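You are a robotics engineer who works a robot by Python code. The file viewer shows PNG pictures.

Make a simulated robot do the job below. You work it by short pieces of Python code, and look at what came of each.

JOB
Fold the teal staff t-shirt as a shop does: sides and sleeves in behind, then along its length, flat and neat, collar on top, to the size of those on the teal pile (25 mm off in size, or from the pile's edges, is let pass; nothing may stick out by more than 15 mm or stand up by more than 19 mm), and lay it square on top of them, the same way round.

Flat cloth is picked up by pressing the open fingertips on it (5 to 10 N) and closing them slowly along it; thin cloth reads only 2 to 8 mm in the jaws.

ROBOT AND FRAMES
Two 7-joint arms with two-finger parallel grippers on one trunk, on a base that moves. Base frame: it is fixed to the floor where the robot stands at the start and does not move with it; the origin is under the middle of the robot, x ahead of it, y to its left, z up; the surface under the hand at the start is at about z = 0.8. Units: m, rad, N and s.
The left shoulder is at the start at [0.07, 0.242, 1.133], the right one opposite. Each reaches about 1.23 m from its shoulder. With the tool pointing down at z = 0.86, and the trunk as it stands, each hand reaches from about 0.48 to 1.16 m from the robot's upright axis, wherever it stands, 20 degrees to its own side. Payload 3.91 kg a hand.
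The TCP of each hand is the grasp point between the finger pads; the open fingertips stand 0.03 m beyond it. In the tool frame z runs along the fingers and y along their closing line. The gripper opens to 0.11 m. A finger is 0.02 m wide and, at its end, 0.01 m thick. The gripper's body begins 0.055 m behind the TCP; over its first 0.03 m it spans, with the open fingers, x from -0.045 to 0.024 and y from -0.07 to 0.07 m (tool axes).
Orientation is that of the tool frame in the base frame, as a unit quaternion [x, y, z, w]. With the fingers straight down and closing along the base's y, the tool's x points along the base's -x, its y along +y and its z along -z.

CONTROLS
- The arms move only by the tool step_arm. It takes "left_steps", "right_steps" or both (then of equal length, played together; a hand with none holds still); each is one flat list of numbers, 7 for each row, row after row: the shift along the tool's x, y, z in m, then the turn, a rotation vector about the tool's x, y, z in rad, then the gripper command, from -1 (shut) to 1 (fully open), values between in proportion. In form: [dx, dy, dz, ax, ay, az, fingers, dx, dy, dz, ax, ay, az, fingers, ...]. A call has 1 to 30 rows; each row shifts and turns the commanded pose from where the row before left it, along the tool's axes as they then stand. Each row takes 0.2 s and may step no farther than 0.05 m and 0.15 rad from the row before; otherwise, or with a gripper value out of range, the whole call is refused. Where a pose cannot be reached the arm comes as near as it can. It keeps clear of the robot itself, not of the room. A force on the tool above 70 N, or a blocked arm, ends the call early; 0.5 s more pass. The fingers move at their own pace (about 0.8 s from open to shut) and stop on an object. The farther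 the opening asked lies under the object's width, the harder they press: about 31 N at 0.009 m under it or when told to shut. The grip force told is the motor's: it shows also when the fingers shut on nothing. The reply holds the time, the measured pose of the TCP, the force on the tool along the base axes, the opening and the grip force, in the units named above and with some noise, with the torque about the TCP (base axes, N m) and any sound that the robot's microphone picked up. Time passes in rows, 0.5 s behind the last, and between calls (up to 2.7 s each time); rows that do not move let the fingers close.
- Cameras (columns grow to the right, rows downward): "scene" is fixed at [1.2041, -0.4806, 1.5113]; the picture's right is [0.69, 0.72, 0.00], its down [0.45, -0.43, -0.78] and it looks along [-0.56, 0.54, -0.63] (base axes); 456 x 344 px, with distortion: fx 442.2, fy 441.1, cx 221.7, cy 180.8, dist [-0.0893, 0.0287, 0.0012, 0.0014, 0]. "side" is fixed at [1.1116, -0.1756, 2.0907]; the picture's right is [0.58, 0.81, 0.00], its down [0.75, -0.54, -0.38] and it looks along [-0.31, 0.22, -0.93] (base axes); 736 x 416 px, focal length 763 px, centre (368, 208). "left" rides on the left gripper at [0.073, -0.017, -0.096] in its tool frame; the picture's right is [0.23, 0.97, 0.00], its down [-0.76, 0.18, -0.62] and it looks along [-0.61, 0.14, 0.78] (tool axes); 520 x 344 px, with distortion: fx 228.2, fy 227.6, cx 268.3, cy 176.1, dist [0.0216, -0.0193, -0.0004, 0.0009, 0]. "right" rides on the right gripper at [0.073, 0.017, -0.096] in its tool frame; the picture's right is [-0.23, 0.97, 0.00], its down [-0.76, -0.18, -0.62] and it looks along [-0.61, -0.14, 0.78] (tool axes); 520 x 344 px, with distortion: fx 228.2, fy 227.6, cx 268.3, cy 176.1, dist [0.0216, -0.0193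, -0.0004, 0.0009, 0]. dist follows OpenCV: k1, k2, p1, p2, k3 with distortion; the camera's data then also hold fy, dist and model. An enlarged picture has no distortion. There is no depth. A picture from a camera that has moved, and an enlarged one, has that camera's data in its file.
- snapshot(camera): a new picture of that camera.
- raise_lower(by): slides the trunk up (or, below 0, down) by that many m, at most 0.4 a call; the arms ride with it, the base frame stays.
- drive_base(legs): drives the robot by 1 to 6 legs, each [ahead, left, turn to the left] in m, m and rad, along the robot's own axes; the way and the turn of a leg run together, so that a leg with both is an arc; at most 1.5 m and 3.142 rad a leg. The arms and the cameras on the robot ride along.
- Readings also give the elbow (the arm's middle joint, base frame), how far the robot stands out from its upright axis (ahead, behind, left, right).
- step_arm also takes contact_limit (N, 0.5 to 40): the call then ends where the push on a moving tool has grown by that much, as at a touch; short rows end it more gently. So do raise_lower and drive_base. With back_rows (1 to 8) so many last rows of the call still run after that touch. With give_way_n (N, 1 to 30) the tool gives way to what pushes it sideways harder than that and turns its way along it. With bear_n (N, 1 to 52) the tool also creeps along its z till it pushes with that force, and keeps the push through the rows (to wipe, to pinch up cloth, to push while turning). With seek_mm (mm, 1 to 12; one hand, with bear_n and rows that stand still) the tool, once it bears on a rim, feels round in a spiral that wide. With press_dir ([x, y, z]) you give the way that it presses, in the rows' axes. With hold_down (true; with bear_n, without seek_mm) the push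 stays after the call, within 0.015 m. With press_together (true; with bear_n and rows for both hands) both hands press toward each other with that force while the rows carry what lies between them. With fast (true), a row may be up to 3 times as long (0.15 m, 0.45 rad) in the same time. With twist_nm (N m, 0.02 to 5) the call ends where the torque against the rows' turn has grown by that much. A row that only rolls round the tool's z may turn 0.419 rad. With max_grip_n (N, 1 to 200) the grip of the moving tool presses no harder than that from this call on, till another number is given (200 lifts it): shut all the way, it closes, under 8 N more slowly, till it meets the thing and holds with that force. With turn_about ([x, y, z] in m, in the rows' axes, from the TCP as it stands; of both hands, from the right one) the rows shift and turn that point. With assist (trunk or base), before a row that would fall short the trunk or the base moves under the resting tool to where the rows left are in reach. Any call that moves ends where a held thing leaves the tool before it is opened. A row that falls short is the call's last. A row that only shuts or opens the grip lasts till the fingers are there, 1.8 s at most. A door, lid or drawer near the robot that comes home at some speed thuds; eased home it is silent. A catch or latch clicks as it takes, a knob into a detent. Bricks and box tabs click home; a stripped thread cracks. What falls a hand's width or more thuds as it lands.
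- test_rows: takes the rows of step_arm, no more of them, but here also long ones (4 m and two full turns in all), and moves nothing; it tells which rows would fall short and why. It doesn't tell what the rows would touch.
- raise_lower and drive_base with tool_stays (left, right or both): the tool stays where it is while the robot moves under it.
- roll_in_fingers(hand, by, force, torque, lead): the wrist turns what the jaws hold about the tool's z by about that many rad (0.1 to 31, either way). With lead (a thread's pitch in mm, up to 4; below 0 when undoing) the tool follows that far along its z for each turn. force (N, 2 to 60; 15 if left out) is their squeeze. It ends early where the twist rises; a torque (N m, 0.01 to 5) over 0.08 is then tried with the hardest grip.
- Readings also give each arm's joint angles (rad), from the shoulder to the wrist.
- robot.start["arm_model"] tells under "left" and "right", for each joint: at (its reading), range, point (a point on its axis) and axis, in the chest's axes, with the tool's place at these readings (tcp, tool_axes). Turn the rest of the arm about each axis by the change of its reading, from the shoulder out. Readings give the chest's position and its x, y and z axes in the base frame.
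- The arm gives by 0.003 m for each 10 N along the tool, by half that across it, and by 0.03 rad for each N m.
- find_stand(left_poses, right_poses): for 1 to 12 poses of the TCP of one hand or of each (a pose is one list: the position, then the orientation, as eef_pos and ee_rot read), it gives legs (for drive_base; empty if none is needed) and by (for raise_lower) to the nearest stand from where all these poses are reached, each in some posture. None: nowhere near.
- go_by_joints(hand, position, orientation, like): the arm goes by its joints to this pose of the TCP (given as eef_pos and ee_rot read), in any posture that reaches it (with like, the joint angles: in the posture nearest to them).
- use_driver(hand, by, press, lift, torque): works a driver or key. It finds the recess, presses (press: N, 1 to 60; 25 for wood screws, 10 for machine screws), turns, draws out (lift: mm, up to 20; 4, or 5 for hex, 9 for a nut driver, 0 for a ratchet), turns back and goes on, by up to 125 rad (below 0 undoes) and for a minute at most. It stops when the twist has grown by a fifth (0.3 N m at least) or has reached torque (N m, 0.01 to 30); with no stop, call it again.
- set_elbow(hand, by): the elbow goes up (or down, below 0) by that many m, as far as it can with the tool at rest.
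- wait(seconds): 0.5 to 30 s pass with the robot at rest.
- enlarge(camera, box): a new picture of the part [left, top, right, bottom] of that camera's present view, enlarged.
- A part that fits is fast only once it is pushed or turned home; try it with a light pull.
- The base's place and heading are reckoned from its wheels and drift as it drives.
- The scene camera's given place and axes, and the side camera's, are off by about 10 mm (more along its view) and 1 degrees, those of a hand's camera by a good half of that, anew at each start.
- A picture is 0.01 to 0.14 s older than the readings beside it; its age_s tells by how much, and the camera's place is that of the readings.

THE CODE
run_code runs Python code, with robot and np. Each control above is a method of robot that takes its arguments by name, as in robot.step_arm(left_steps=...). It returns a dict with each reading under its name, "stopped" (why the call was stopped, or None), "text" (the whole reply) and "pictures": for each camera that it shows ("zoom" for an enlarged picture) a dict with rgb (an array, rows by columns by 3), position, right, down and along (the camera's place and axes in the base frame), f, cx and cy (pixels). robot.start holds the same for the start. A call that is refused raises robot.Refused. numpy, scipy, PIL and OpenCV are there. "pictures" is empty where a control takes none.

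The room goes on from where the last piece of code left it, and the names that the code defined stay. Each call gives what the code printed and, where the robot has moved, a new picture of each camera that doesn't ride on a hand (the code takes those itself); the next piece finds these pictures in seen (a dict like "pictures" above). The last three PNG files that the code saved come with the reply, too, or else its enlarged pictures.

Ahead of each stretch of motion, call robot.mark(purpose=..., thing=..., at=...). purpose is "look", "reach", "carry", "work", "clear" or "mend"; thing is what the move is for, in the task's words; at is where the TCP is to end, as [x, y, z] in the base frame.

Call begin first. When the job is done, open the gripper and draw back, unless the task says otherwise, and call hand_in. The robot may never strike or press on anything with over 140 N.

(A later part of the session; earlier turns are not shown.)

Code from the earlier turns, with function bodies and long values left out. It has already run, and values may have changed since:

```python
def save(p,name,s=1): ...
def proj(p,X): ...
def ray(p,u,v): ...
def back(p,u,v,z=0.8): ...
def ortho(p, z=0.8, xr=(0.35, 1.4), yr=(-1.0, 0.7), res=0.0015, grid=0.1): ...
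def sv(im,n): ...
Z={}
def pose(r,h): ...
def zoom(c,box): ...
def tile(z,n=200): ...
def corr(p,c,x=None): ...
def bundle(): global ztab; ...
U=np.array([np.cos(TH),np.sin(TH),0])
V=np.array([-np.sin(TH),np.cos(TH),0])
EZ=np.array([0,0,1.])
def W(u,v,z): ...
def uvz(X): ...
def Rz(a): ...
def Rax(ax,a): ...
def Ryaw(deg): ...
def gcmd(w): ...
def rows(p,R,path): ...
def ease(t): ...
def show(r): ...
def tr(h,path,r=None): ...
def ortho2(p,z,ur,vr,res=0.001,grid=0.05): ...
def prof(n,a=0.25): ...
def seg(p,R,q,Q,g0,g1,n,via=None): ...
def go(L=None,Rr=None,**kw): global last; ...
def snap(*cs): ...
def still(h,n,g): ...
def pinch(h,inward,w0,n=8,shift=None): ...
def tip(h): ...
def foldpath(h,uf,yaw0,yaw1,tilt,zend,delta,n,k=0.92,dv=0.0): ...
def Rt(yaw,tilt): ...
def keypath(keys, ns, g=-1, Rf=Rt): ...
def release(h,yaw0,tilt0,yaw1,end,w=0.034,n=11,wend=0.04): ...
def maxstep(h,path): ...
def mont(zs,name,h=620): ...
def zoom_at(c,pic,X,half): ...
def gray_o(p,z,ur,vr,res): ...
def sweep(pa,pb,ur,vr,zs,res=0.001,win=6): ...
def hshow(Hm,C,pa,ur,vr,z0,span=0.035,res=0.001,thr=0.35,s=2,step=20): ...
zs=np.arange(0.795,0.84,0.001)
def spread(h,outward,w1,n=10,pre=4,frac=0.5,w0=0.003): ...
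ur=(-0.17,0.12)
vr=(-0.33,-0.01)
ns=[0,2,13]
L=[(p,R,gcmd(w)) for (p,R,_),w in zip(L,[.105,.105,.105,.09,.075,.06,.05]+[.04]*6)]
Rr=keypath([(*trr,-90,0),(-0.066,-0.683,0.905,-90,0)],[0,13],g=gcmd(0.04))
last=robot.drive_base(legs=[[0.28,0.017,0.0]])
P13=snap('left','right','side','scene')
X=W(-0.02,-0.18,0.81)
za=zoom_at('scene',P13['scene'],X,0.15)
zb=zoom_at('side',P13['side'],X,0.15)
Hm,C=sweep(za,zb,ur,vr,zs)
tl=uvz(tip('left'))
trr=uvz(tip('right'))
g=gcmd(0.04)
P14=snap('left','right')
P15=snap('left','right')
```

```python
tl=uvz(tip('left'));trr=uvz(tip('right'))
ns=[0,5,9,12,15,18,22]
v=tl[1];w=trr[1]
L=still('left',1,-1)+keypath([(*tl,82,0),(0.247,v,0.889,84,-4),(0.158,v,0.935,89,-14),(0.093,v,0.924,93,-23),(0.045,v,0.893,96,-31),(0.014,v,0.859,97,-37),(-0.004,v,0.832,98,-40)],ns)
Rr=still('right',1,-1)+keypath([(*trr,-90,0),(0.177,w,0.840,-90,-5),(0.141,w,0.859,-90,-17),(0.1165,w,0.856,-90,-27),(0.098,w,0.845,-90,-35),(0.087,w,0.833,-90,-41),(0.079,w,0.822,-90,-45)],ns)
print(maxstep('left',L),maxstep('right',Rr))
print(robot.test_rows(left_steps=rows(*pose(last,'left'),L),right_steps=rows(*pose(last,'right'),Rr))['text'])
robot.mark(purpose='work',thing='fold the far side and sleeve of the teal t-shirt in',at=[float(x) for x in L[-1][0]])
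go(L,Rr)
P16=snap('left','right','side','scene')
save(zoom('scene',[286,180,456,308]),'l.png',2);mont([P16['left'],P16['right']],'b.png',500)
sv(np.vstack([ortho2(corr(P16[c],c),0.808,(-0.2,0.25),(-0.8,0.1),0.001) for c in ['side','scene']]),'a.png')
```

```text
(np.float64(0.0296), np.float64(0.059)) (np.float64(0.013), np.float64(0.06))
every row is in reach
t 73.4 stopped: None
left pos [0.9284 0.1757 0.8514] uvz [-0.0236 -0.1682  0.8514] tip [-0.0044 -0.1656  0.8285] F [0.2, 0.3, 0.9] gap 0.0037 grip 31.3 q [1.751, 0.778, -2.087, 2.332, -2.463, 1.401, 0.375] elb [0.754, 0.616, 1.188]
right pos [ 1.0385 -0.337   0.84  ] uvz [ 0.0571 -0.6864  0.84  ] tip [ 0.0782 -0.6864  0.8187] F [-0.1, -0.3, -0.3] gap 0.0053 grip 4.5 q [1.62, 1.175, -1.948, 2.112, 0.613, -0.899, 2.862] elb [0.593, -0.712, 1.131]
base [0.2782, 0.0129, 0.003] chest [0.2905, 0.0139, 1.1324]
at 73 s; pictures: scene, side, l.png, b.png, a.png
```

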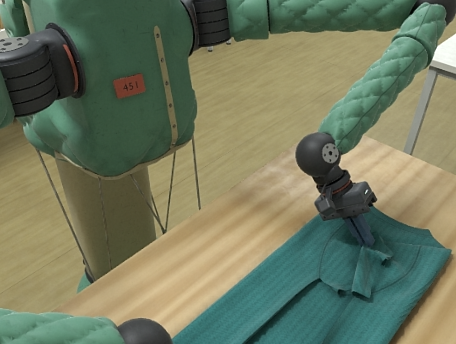

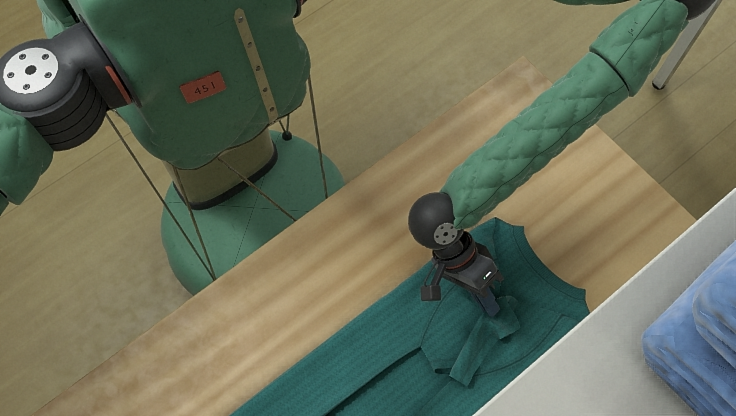

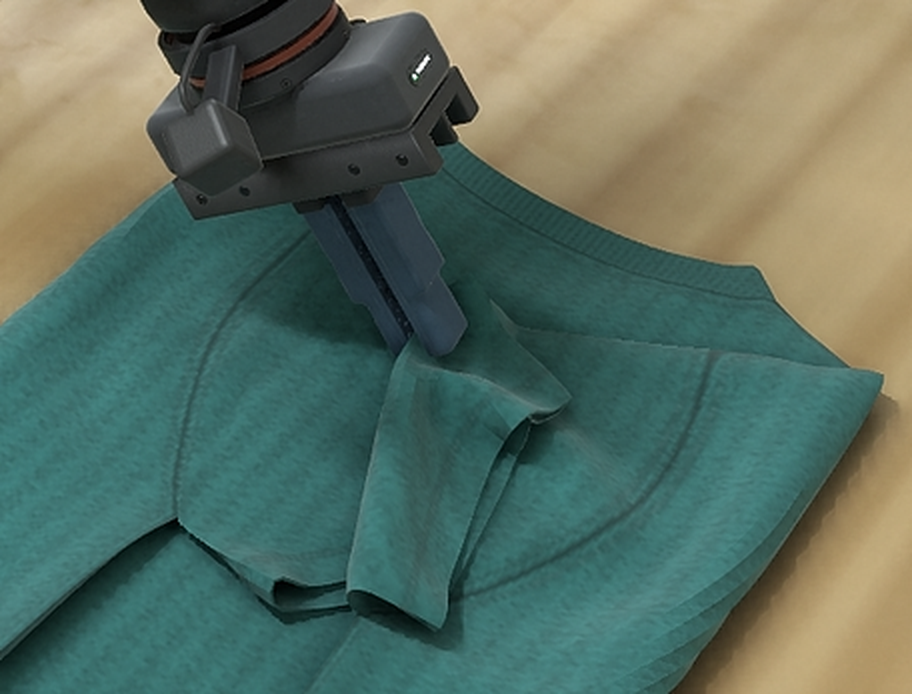

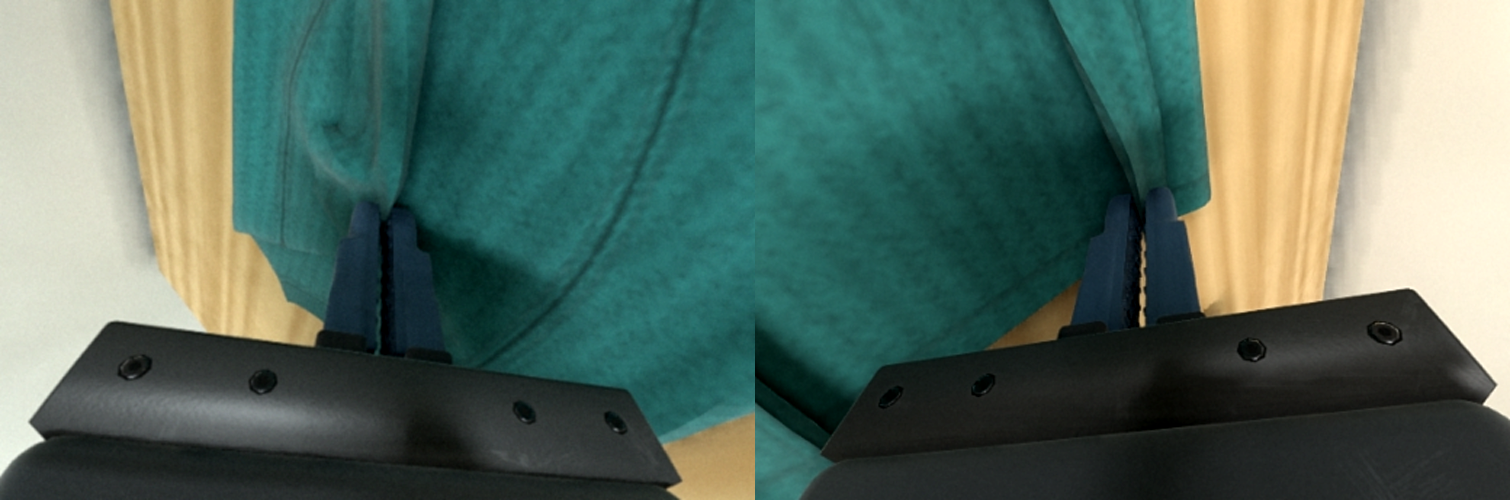

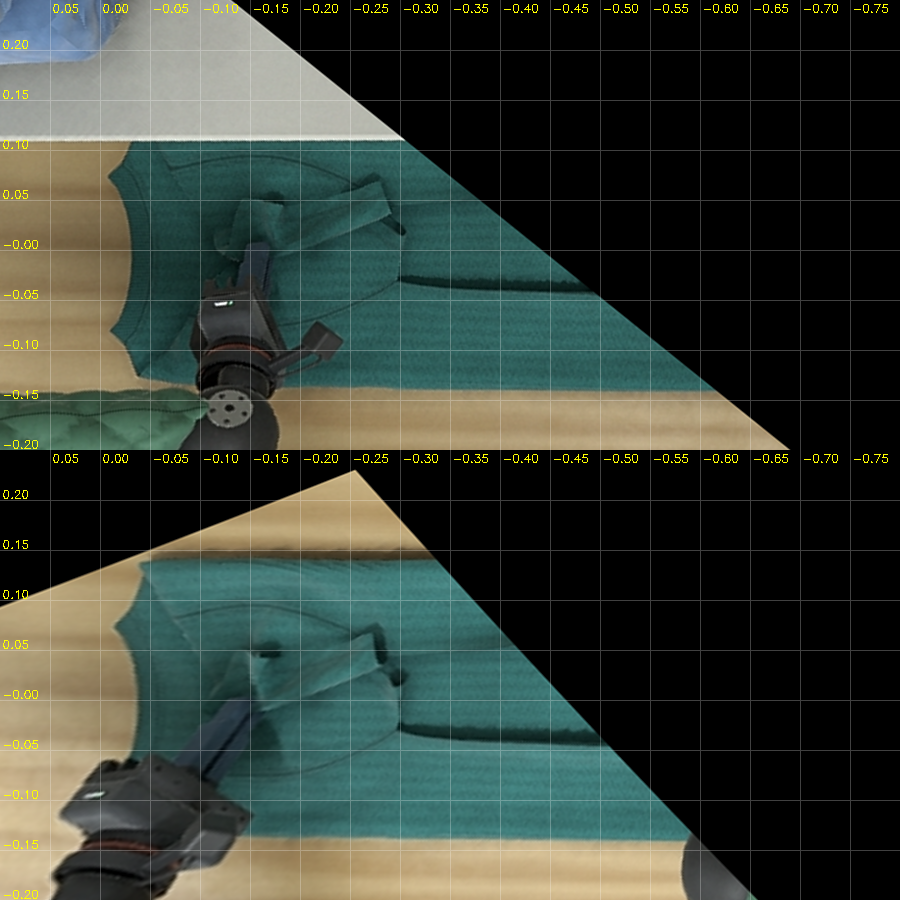

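```python
def release2(h,yaw0,tilt0,mid,end,yaw1,tilt1,w=0.034,n=14):
    t=uvz(tip(h)); a=np.radians(tilt0); sg=np.sign(tilt0)
    up=np.array([-sg*np.cos(a),0,abs(np.sin(a))]); bk=np.array([np.sin(a),0,np.cos(a)])
    k1=t+up*(w/2-0.002)*0.8+bk*0.006; k2=k1+bk*0.035
    path=keypath([(*t,yaw0,tilt0),(*k1,yaw0,tilt0),(*k2,yaw0,tilt0*0.85),(*mid,(yaw0+yaw1)/2,tilt0*0.35),(*end,yaw1,tilt1)],[0,3,6,10,n])
    ws=[w*0.45,w*0.8,w]+[w]*4+[0.003]*(n-7)
    return [(p,R,gcmd(x)) for (p,R,_),x in zip(path,ws)]
L=release2('left',98,-40,(0.02,-0.172,0.885),(0.068,-0.18,0.865),90,2.5);Rr=release2('right',-90,-45,(0.08,-0.683,0.88),(0.103,-0.679,0.865),-90,3)
print(maxstep('left',L),maxstep('right',Rr))
robot.mark(purpose='clear',thing='far side of the teal t-shirt',at=[float(x) for x in L[-1][0]])
go(L,Rr)
P17=snap('left','right','side','scene')
mont([P17['left'],P17['right']],'b.png',500)
save(zoom('scene',[286,180,456,308]),'l.png',2)
sv(np.hstack([ortho2(corr(P17['left'],'left'),0.818,(-0.15,0.2),(-0.3,0.05),0.0007),ortho2(corr(P17['right'],'right'),0.812,(-0.15,0.2),(-0.85,-0.55),0.0007)]),'c.png')
```

```text
(np.float64(0.0199), np.float64(0.102)) (np.float64(0.0148), np.float64(0.112))
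t 76.7 stopped: None
left pos [1.0215 0.17   0.895 ] uvz [ 0.069  -0.1792  0.895 ] tip [ 0.0675 -0.1793  0.865 ] F [0.1, -0.2, 0.2] gap 0.0036 grip 0.1 q [1.789, 0.721, -1.932, 1.876, -1.436, 1.328, -0.408] elb [0.772, 0.59, 1.215]
right pos [ 1.0851 -0.3263  0.8955] uvz [ 0.1042 -0.6783  0.8955] tip [ 0.1028 -0.6783  0.8655] F [-0.2, 0.0, 0.1] gap 0.0025 grip 0.0 q [1.775, 0.92, -1.929, 1.709, 1.695, -1.395, 2.265] elb [0.703, -0.635, 1.194]
base [0.2782, 0.0129, 0.003] chest [0.2925, 0.0144, 1.1333]
at 77 s; pictures: scene, side, b.png, l.png, c.png
```

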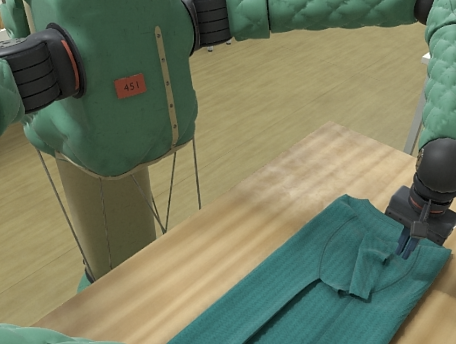

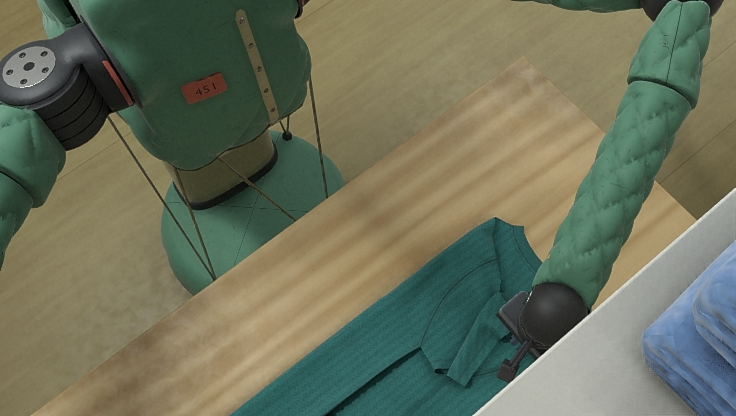

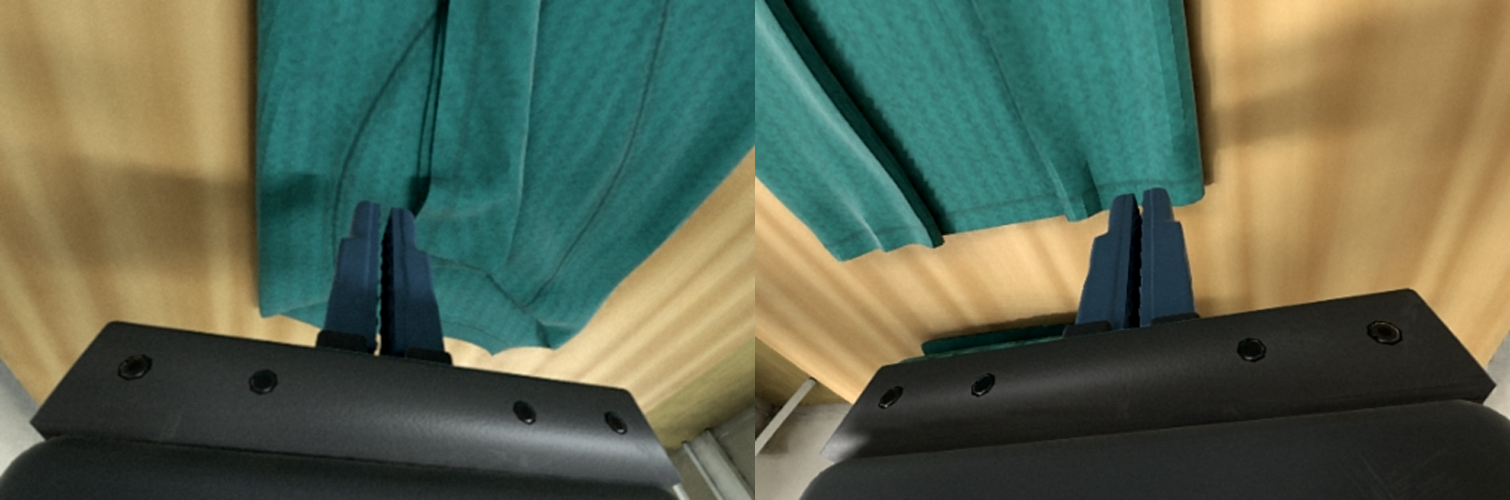

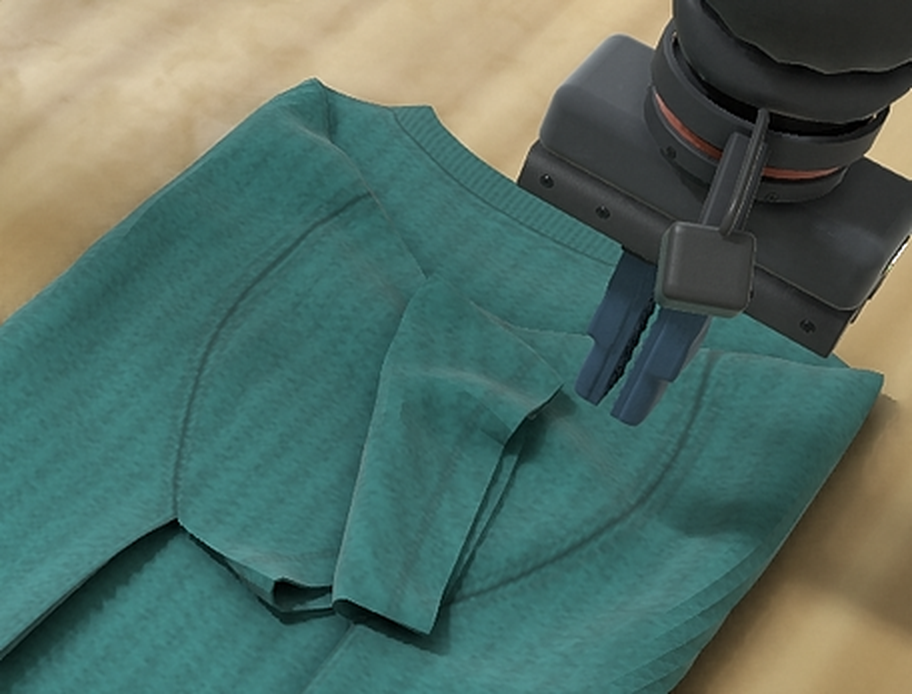

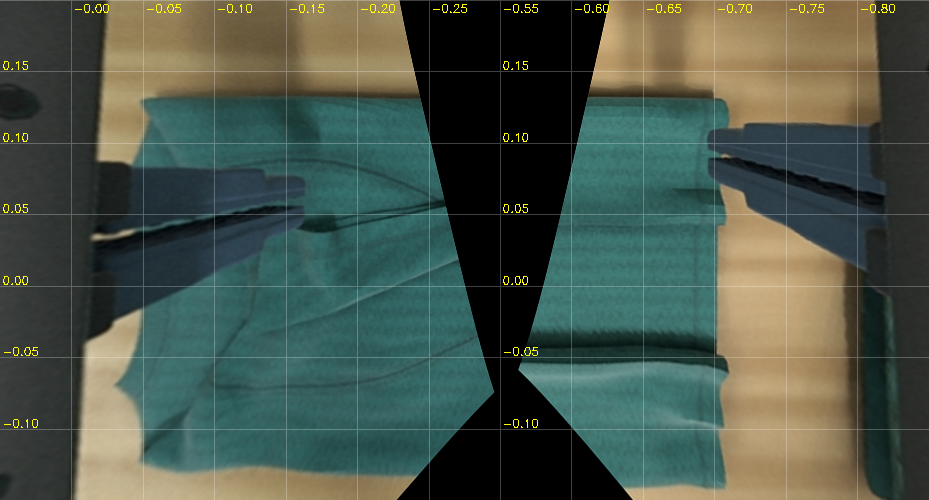

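```python
tl=uvz(tip('left'))
robot.mark(purpose='work',thing='smooth out the far sleeve of the teal t-shirt',at=[float(x) for x in W(0.006,-0.186,0.84)])
go(keypath([(*tl,90,2.5),(0.061,-0.186,0.8135,90,2.5)],[0,4],g=gcmd(0.003)),None)
go(spread('left',-U,0.11,n=10,pre=4),None,bear_n=4)
P18=snap('left','side','scene')
mont([P18['left'],zoom('scene',[286,180,456,308])],'a.png',600)
```

```text
t 78.2 stopped: None
left pos [1.0162 0.163  0.8427] uvz [ 0.0633 -0.1859  0.8427] tip [ 0.0621 -0.1859  0.8127] F [0.2, 0.1, 0.3] gap 0.0 grip 20.8 q [1.728, 0.705, -1.953, 1.876, -1.51, 1.278, -0.384] elb [0.781, 0.583, 1.188]
right pos [ 1.0854 -0.3265  0.895 ] uvz [ 0.1045 -0.6786  0.895 ] tip [ 0.1031 -0.6785  0.865 ] F [0.1, -0.2, 0.3] gap 0.0025 grip 0.1 q [1.775, 0.918, -1.929, 1.709, 1.695, -1.393, 2.265] elb [0.703, -0.635, 1.194]
base [0.2782, 0.0129, 0.003] chest [0.2926, 0.0142, 1.1331]
t 81.4 stopped: None
left pos [0.9622 0.1597 0.8392] uvz [ 0.0092 -0.1861  0.8392] tip [ 0.0082 -0.1861  0.8092] F [1.1, 0.4, 3.1] gap 0.11 grip 0.0 q [1.726, 0.742, -1.958, 2.004, -1.559, 1.276, -0.284] elb [0.769, 0.599, 1.186]
right pos [ 1.0855 -0.3266  0.8949] uvz [ 0.1046 -0.6787  0.8949] tip [ 0.1032 -0.6786  0.8649] F [0.0, -0.2, 0.2] gap 0.0025 grip 0.0 q [1.775, 0.918, -1.929, 1.707, 1.695, -1.393, 2.265] elb [0.704, -0.635, 1.193]
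base [0.2782, 0.0129, 0.003] chest [0.2921, 0.0141, 1.1331]
at 81 s; pictures: scene, side, a.png
```

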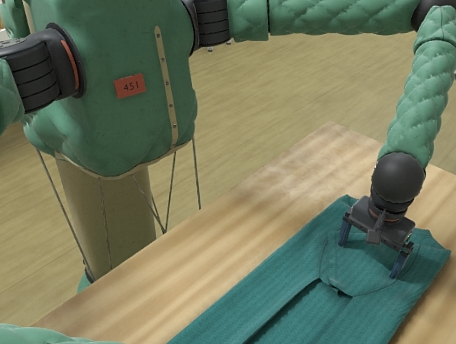

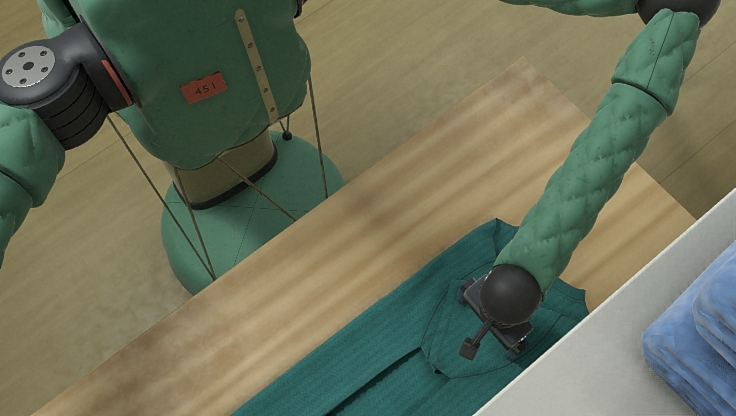

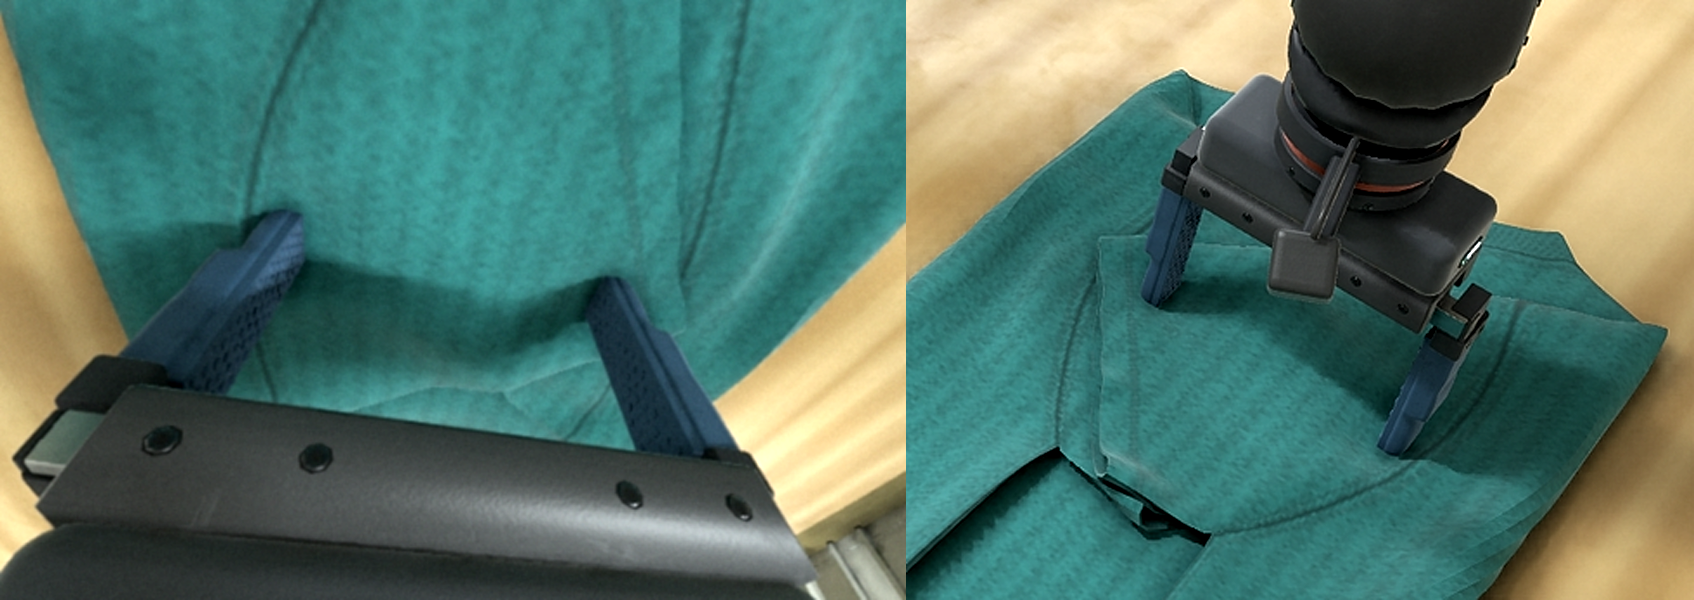

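```python
sv(np.hstack([ortho2(corr(Z['pile'],'right'),0.85,(-0.2,0.2),(-1.22,-0.76),0.0007),ortho2(corr(Z['pile'],'right'),0.84,(-0.2,0.2),(-1.22,-0.76),0.0007)]),'a.png')
def Rv(yaw,tilt):  # tilt>0: fingers point to +v, hand leans to -v
    return Rax(U,np.radians(tilt))@Ryaw(yaw)
def lenkeys(u,yaw):
    return [(u,-0.065,0.87,yaw,0),(u,-0.085,0.806,yaw,0),(u,-0.19,0.98,yaw,5),(u,-0.36,1.08,yaw,15),(u,-0.51,0.96,yaw,28),(u,-0.65,0.835,yaw,38),(u,-0.66,0.83,yaw,0)]
def mk(keys,off): return [(W(*k[:3])-0.03*Rv(*k[3:])[:,2]-off,Rv(*k[3:]),0) for k in keys]
for name,ul,ur_ in [('Lfar',0.12,-0.12),('Lnear',-0.12,0.12)]:
    for dy in (0.1,0,-0.1,-0.2):
        off=np.array([-dy*0.057,dy,0])
        pl,Rl=pose(last,'left');pr,Rr_=pose(last,'right')
        Lp=[(pl+0.1*EZ,Rl,0)]+mk(lenkeys(ul,0),off);Rp=[(pr+0.05*EZ,Rr_,0)]+mk(lenkeys(ur_,0),off)
        try: t=robot.test_rows(left_steps=rows(pl,Rl,Lp),right_steps=rows(pr,Rr_,Rp))['text']
        except Exception as e: t=str(e)
        print(name,dy,t,'\n')
```

```text
Lfar 0.1 left hand would fall short: row 7, 8 (row 7: joint 2, 6 at its end (1 is at the shoulder); short by 0.139 m and 0.122 rad; no clear posture reaches the last pose from here; it does with the base 0.1 m ahead and 0.0 to the left and the trunk moved by 0.15; with assist the robot looks for a place from which the rows are in reach) 

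Lfar 0 left hand would fall short: row 7, 8 (row 7: joint 2, 6 at its end (1 is at the shoulder); short by 0.03 m and 0.035 rad; the last pose is in reach with the trunk moved by 0.25 m; with assist the robot looks for a place from which the rows are in reach) 

Lfar -0.1 every row is in reach 

Lfar -0.2 every row is in reach 

Lnear 0.1 left hand would fall short: row 7, 8 (row 7: the arm would meet the robot's body; short by 0.081 m and 0.07 rad; another posture of the arm reaches the last pose; with assist the robot looks for a place from which the rows are in reach) 

Lnear 0 every row is in reach 

Lnear -0.1 every row is in reach 

Lnear -0.2 right hand would fall short: row 2, 3 (row 2: joint 2 at its end (1 is at the shoulder); short by 0.017 m and 0.035 rad; another posture of the arm reaches the last pose; with assist the robot looks for a place from which the rows are in reach)
at 81 s; pictures: scene, side, a.png
```

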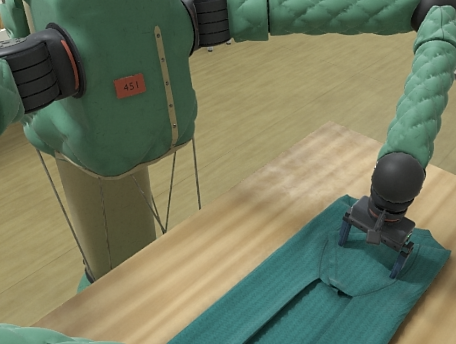

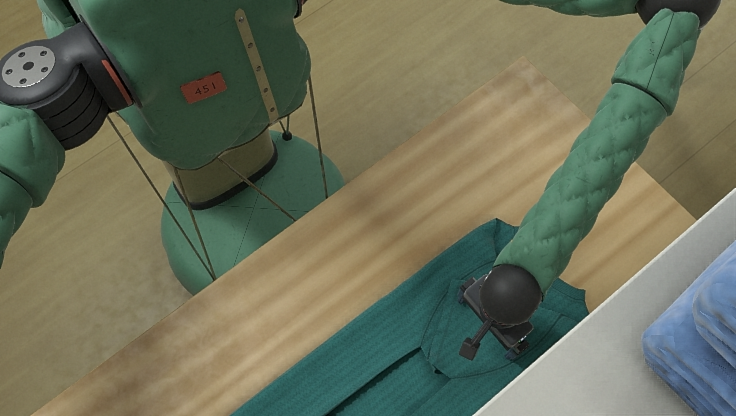

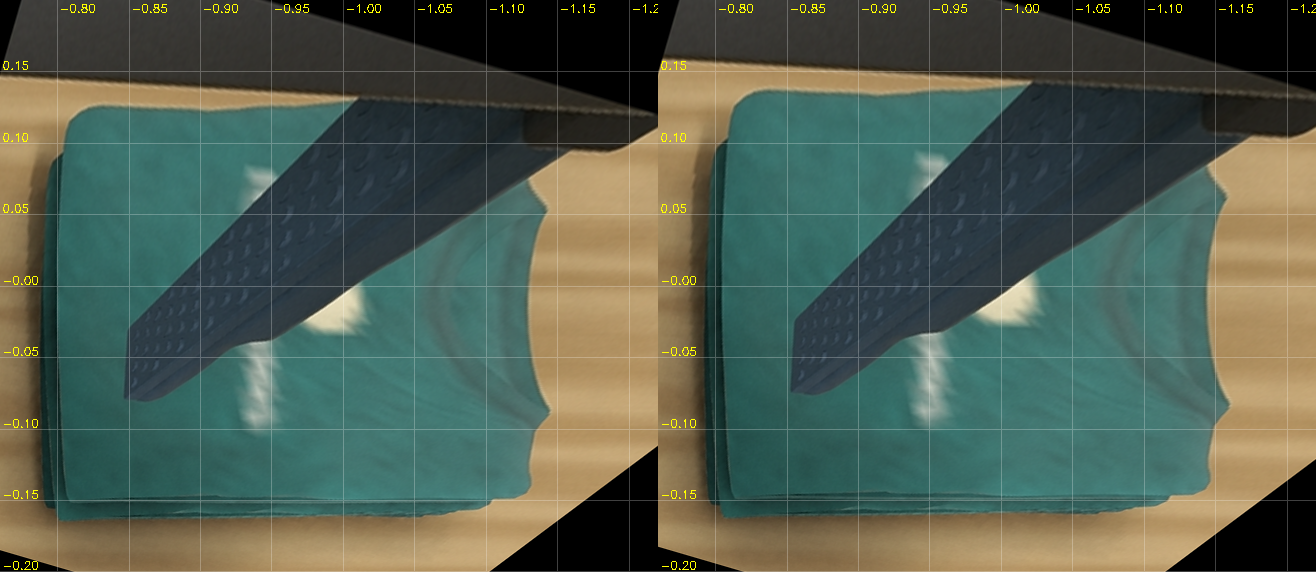

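```python
pl,Rl=pose(last,'left');pr,Rr_=pose(last,'right')
off=-0.14*V
print(robot.test_rows(left_steps=rows(pl,Rl,[(pl+0.1*EZ,Ryaw(135),0)]+mk(lenkeys(0.12,180),off)),right_steps=rows(pr,Rr_,[(pr+0.05*EZ,Rr_,0)]+mk(lenkeys(-0.12,0),off)))['text'])
tl=uvz(tip('left'));trr=uvz(tip('right'))
n=21
L=keypath([(*tl,90,2.5),(tl[0],tl[1],0.835,92,2),(0.07,-0.13,0.885,135,0),(0.12,-0.065,0.885,180,0)],[0,2,11,n])
L=[(p,R,gcmd(w)) for (p,R,_),w in zip(L,[.11,.11,.11,.09,.075,.06,.05]+[.04]*(n-7))]
Rr=keypath([(*trr,-90,3),(-0.07,-0.40,0.90,-48,0),(-0.12,-0.065,0.885,0,0)],[0,10,n],g=gcmd(0.04))
print(maxstep('left',L),maxstep('right',Rr))
print(robot.test_rows(left_steps=rows(pl,Rl,L),right_steps=rows(pr,Rr_,Rr))['text'])
```

```text
every row is in reach
(np.float64(0.015), np.float64(0.104)) (np.float64(0.0441), np.float64(0.101))
every row is in reach
at 81 s; pictures: scene, side
```

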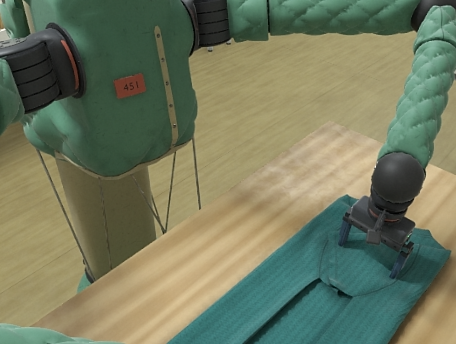

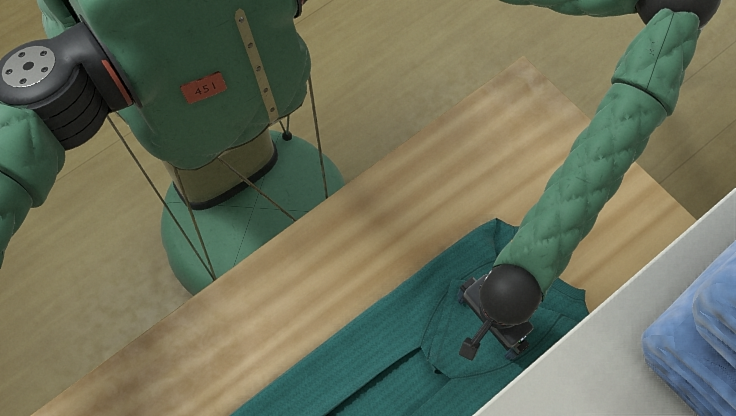

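```python
robot.mark(purpose='reach',thing='shoulders of the teal t-shirt',at=[float(x) for x in W(0.12,-0.065,0.835)])
go(L,Rr)
P19=snap('left','right')
last=robot.drive_base(legs=[[0.008,-0.14,0.0]],tool_stays='both'); show(last)
P20=snap('left','right','side','scene')
mont([P20['left'],P20['right']],'b.png',500)
sv(np.hstack([ortho2(corr(P20[c],c),0.806,(-0.2,0.2),(-0.25,0.05),0.0007) for c in ['left','right','scene']]),'c.png')
X=W(0,-0.22,0.81)
za=zoom_at('scene',P20['scene'],X,0.19);zb=zoom_at('side',P20['side'],X,0.19)
ur=(-0.17,0.12);vr=(-0.42,-0.05)
Hm,C=sweep(za,zb,ur,vr,zs)
sv(hshow(Hm,C,za,ur,vr,0.8),'a.png')
```

```text
t 86.8 stopped: None
left pos [1.0656 0.2874 0.9131] uvz [ 0.1197 -0.0645  0.9131] tip [ 0.1195 -0.0646  0.8831] F [0.1, 0.0, 0.3] gap 0.04 grip 0.1 q [1.841, 0.848, -1.972, 1.799, -1.44, 1.339, 0.956] elb [0.723, 0.642, 1.221]
right pos [0.828  0.2734 0.9154] uvz [-0.1183 -0.065   0.9154] tip [-0.1184 -0.0651  0.8854] F [-0.1, 0.0, 0.3] gap 0.0405 grip 0.2 q [1.728, 0.049, -1.749, 1.862, 1.665, -1.367, 1.738] elb [0.888, -0.215, 1.211]
base [0.2782, 0.0129, 0.003] chest [0.2926, 0.0195, 1.1323]
t 90.5 stopped: None
left pos [1.0664 0.2894 0.9131] uvz [ 0.1206 -0.0626  0.9131] tip [ 0.1204 -0.0627  0.8831] F [0.0, -0.1, 0.3] gap 0.04 grip 0.1 q [1.859, 1.037, -1.988, 1.772, -1.463, 1.375, 0.752] elb [0.656, 0.569, 1.205]
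right pos [0.8292 0.2759 0.9158] uvz [-0.117  -0.0625  0.9158] tip [-0.117  -0.0627  0.8858] F [0.3, -0.3, 0.1] gap 0.0405 grip 0.1 q [1.709, -0.202, -1.724, 1.585, 1.696, -1.389, 1.714] elb [0.878, -0.219, 1.199]
base [0.2889, -0.1229, 0.001] chest [0.3007, -0.1153, 1.1323]
at 90 s; pictures: scene, side, b.png, c.png, a.png
```

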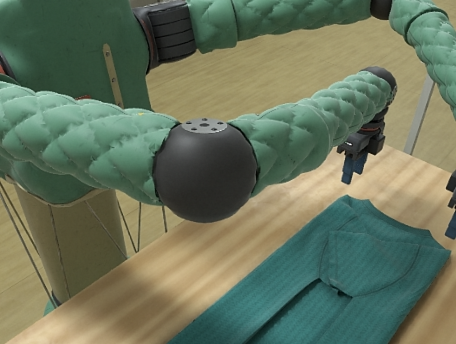

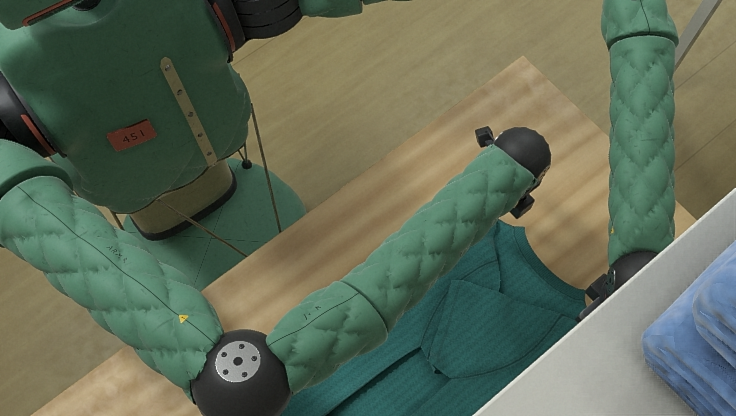

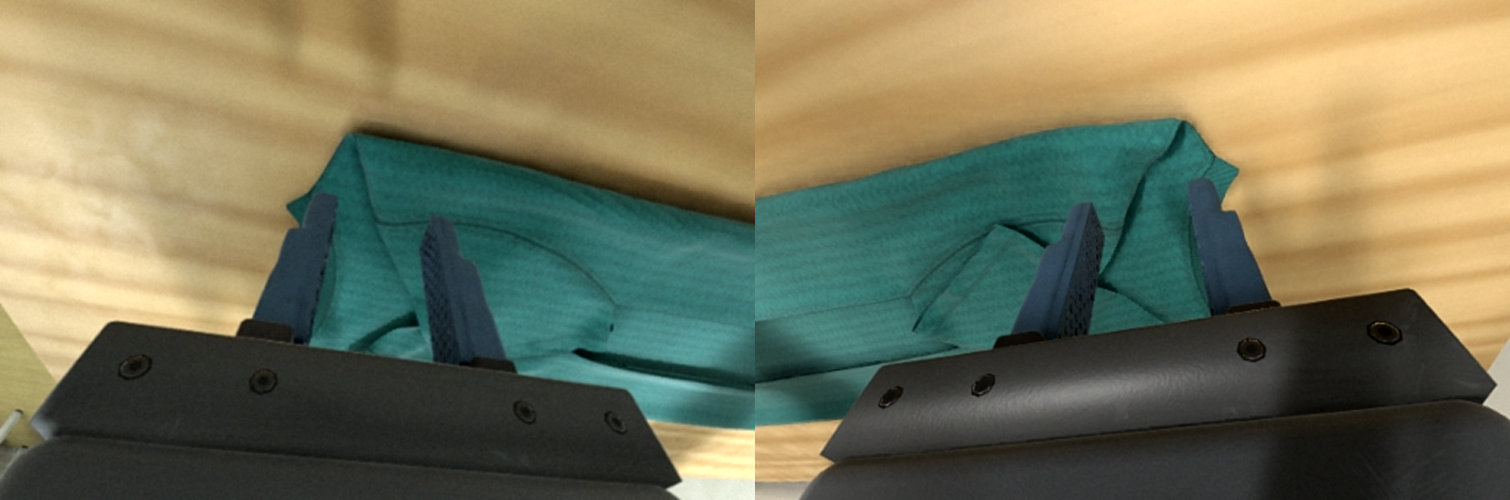

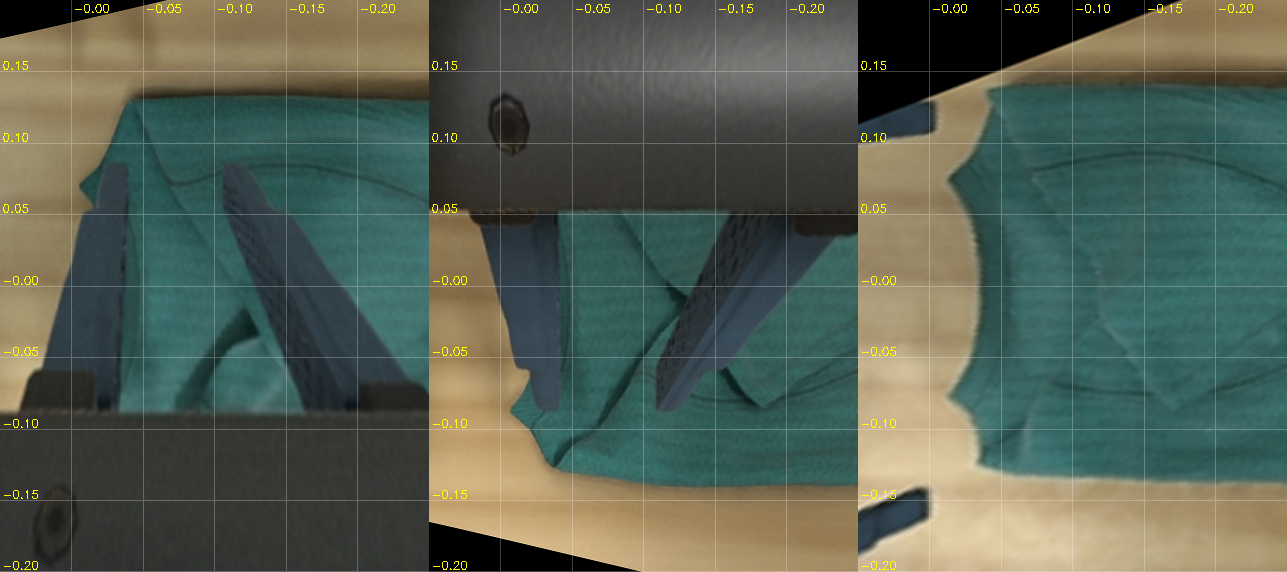

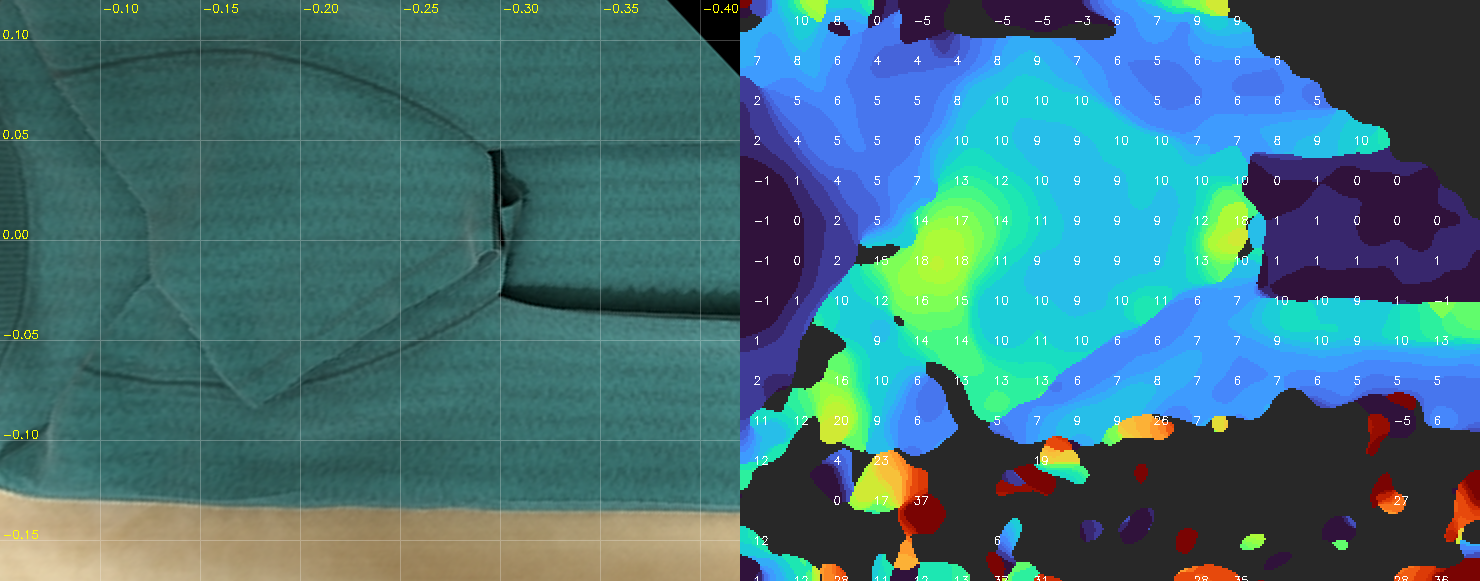

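```python
tl=uvz(tip('left'));trr=uvz(tip('right'));g=gcmd(0.04)
go(keypath([(*tl,180,0),(0.112,-0.070,0.808,180,-1.5)],[0,5],g=g,Rf=Rv),keypath([(*trr,0,0),(-0.113,-0.068,0.808,0,-1.5)],[0,5],g=g,Rf=Rv))
go(still('left',6,g),still('right',6,g),bear_n=7)
P21=snap('left','right');mont([zoom('left',[130,40,400,220]),zoom('right',[130,40,400,220])],'a.png',500)
```

```text
t 91.9 stopped: None
left pos [1.0578 0.2822 0.8382] uvz [ 0.1116 -0.0693  0.8382] tip [ 0.1117 -0.07    0.8082] F [0.0, 0.2, 0.3] gap 0.04 grip 0.1 q [1.785, 1.031, -2.03, 1.782, -1.513, 1.26, 0.773] elb [0.662, 0.568, 1.179]
right pos [0.8335 0.2714 0.838 ] uvz [-0.1129 -0.0673  0.838 ] tip [-0.1129 -0.0679  0.808 ] F [0.1, 0.1, 0.9] gap 0.0404 grip 0.0 q [1.641, -0.216, -1.808, 1.564, 1.637, -1.337, 1.712] elb [0.88, -0.212, 1.158]
base [0.2889, -0.1228, 0.001] chest [0.3006, -0.1154, 1.1292]
t 93.3 stopped: None
left pos [1.0586 0.2823 0.8342] uvz [ 0.1124 -0.0692  0.8342] tip [ 0.1125 -0.0701  0.8042] F [-1.6, 0.6, 7.4] gap 0.04 grip 0.1 q [1.775, 1.03, -2.026, 1.777, -1.513, 1.25, 0.77] elb [0.663, 0.568, 1.177]
right pos [0.8335 0.2713 0.8351] uvz [-0.1129 -0.0674  0.8351] tip [-0.113  -0.068   0.8051] F [0.3, -0.3, 6.8] gap 0.0404 grip 0.1 q [1.635, -0.216, -1.812, 1.559, 1.634, -1.335, 1.709] elb [0.88, -0.212, 1.155]
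base [0.2889, -0.1228, 0.001] chest [0.2993, -0.1159, 1.1296]
at 93 s; pictures: scene, side, a.png
```

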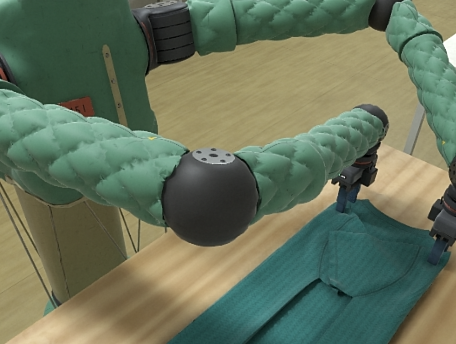

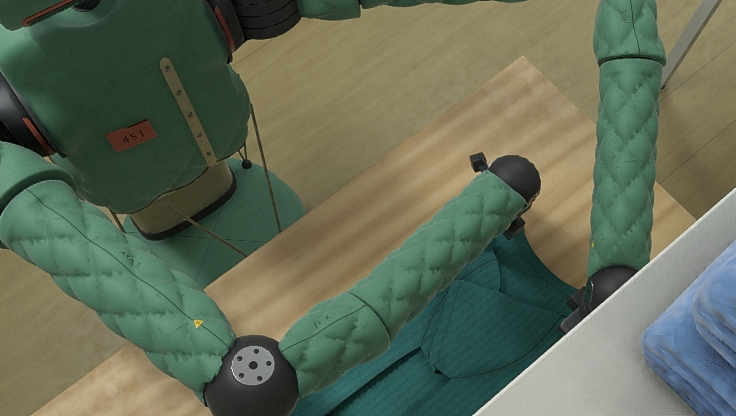

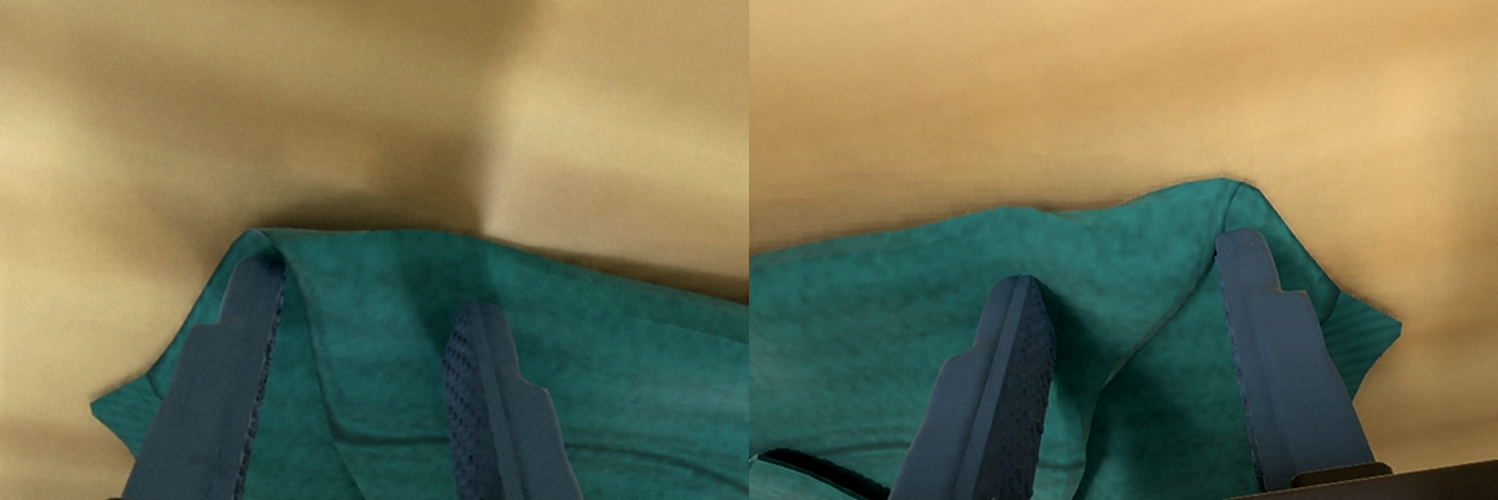

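```python
def pinch2(h,Rn,inward,w0,wend=0.006,n=8,pre=3,frac=0.5):
    t=tip(h); p=t-0.03*Rn[:,2]; d=np.array(inward,float); out=[(p,Rn,gcmd(w0))]*pre
    for i in range(1,n+1):
        w=w0*(1-i/n); out.append((p+d*frac*min(w0-w,w0-wend),Rn,gcmd(w)))
    return out+[out[-1]]
robot.mark(purpose='work',thing='pinch up the shoulders of the teal t-shirt',at=[float(x) for x in W(0.112,-0.087,0.835)])
go(pinch2('left',Rv(180,-2.5),-V,0.04),pinch2('right',Rv(0,-3.3),-V,0.04),bear_n=7)
P22=snap('left','right');mont([zoom('left',[130,40,400,220]),zoom('right',[130,40,400,220])],'a.png',500)
save(zoom('scene',[306,170,456,283]),'l.png',2)
```

```text
t 100.6 stopped: None
left pos [1.06   0.2663 0.8347] uvz [ 0.1129 -0.0853  0.8347] tip [ 0.1128 -0.0864  0.8047] F [-0.7, 1.1, 7.0] gap 0.0075 grip 5.0 q [1.766, 1.012, -2.014, 1.778, -1.503, 1.251, 0.789] elb [0.671, 0.562, 1.176]
right pos [0.8344 0.256  0.8347] uvz [-0.1129 -0.0827  0.8347] tip [-0.1128 -0.0845  0.8048] F [0.2, 1.6, 6.7] gap 0.0058 grip 3.3 q [1.642, -0.204, -1.819, 1.578, 1.639, -1.365, 1.707] elb [0.881, -0.219, 1.158]
base [0.2889, -0.1228, 0.001] chest [0.2995, -0.1157, 1.1295]
at 101 s; pictures: scene, side, a.png, l.png
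```

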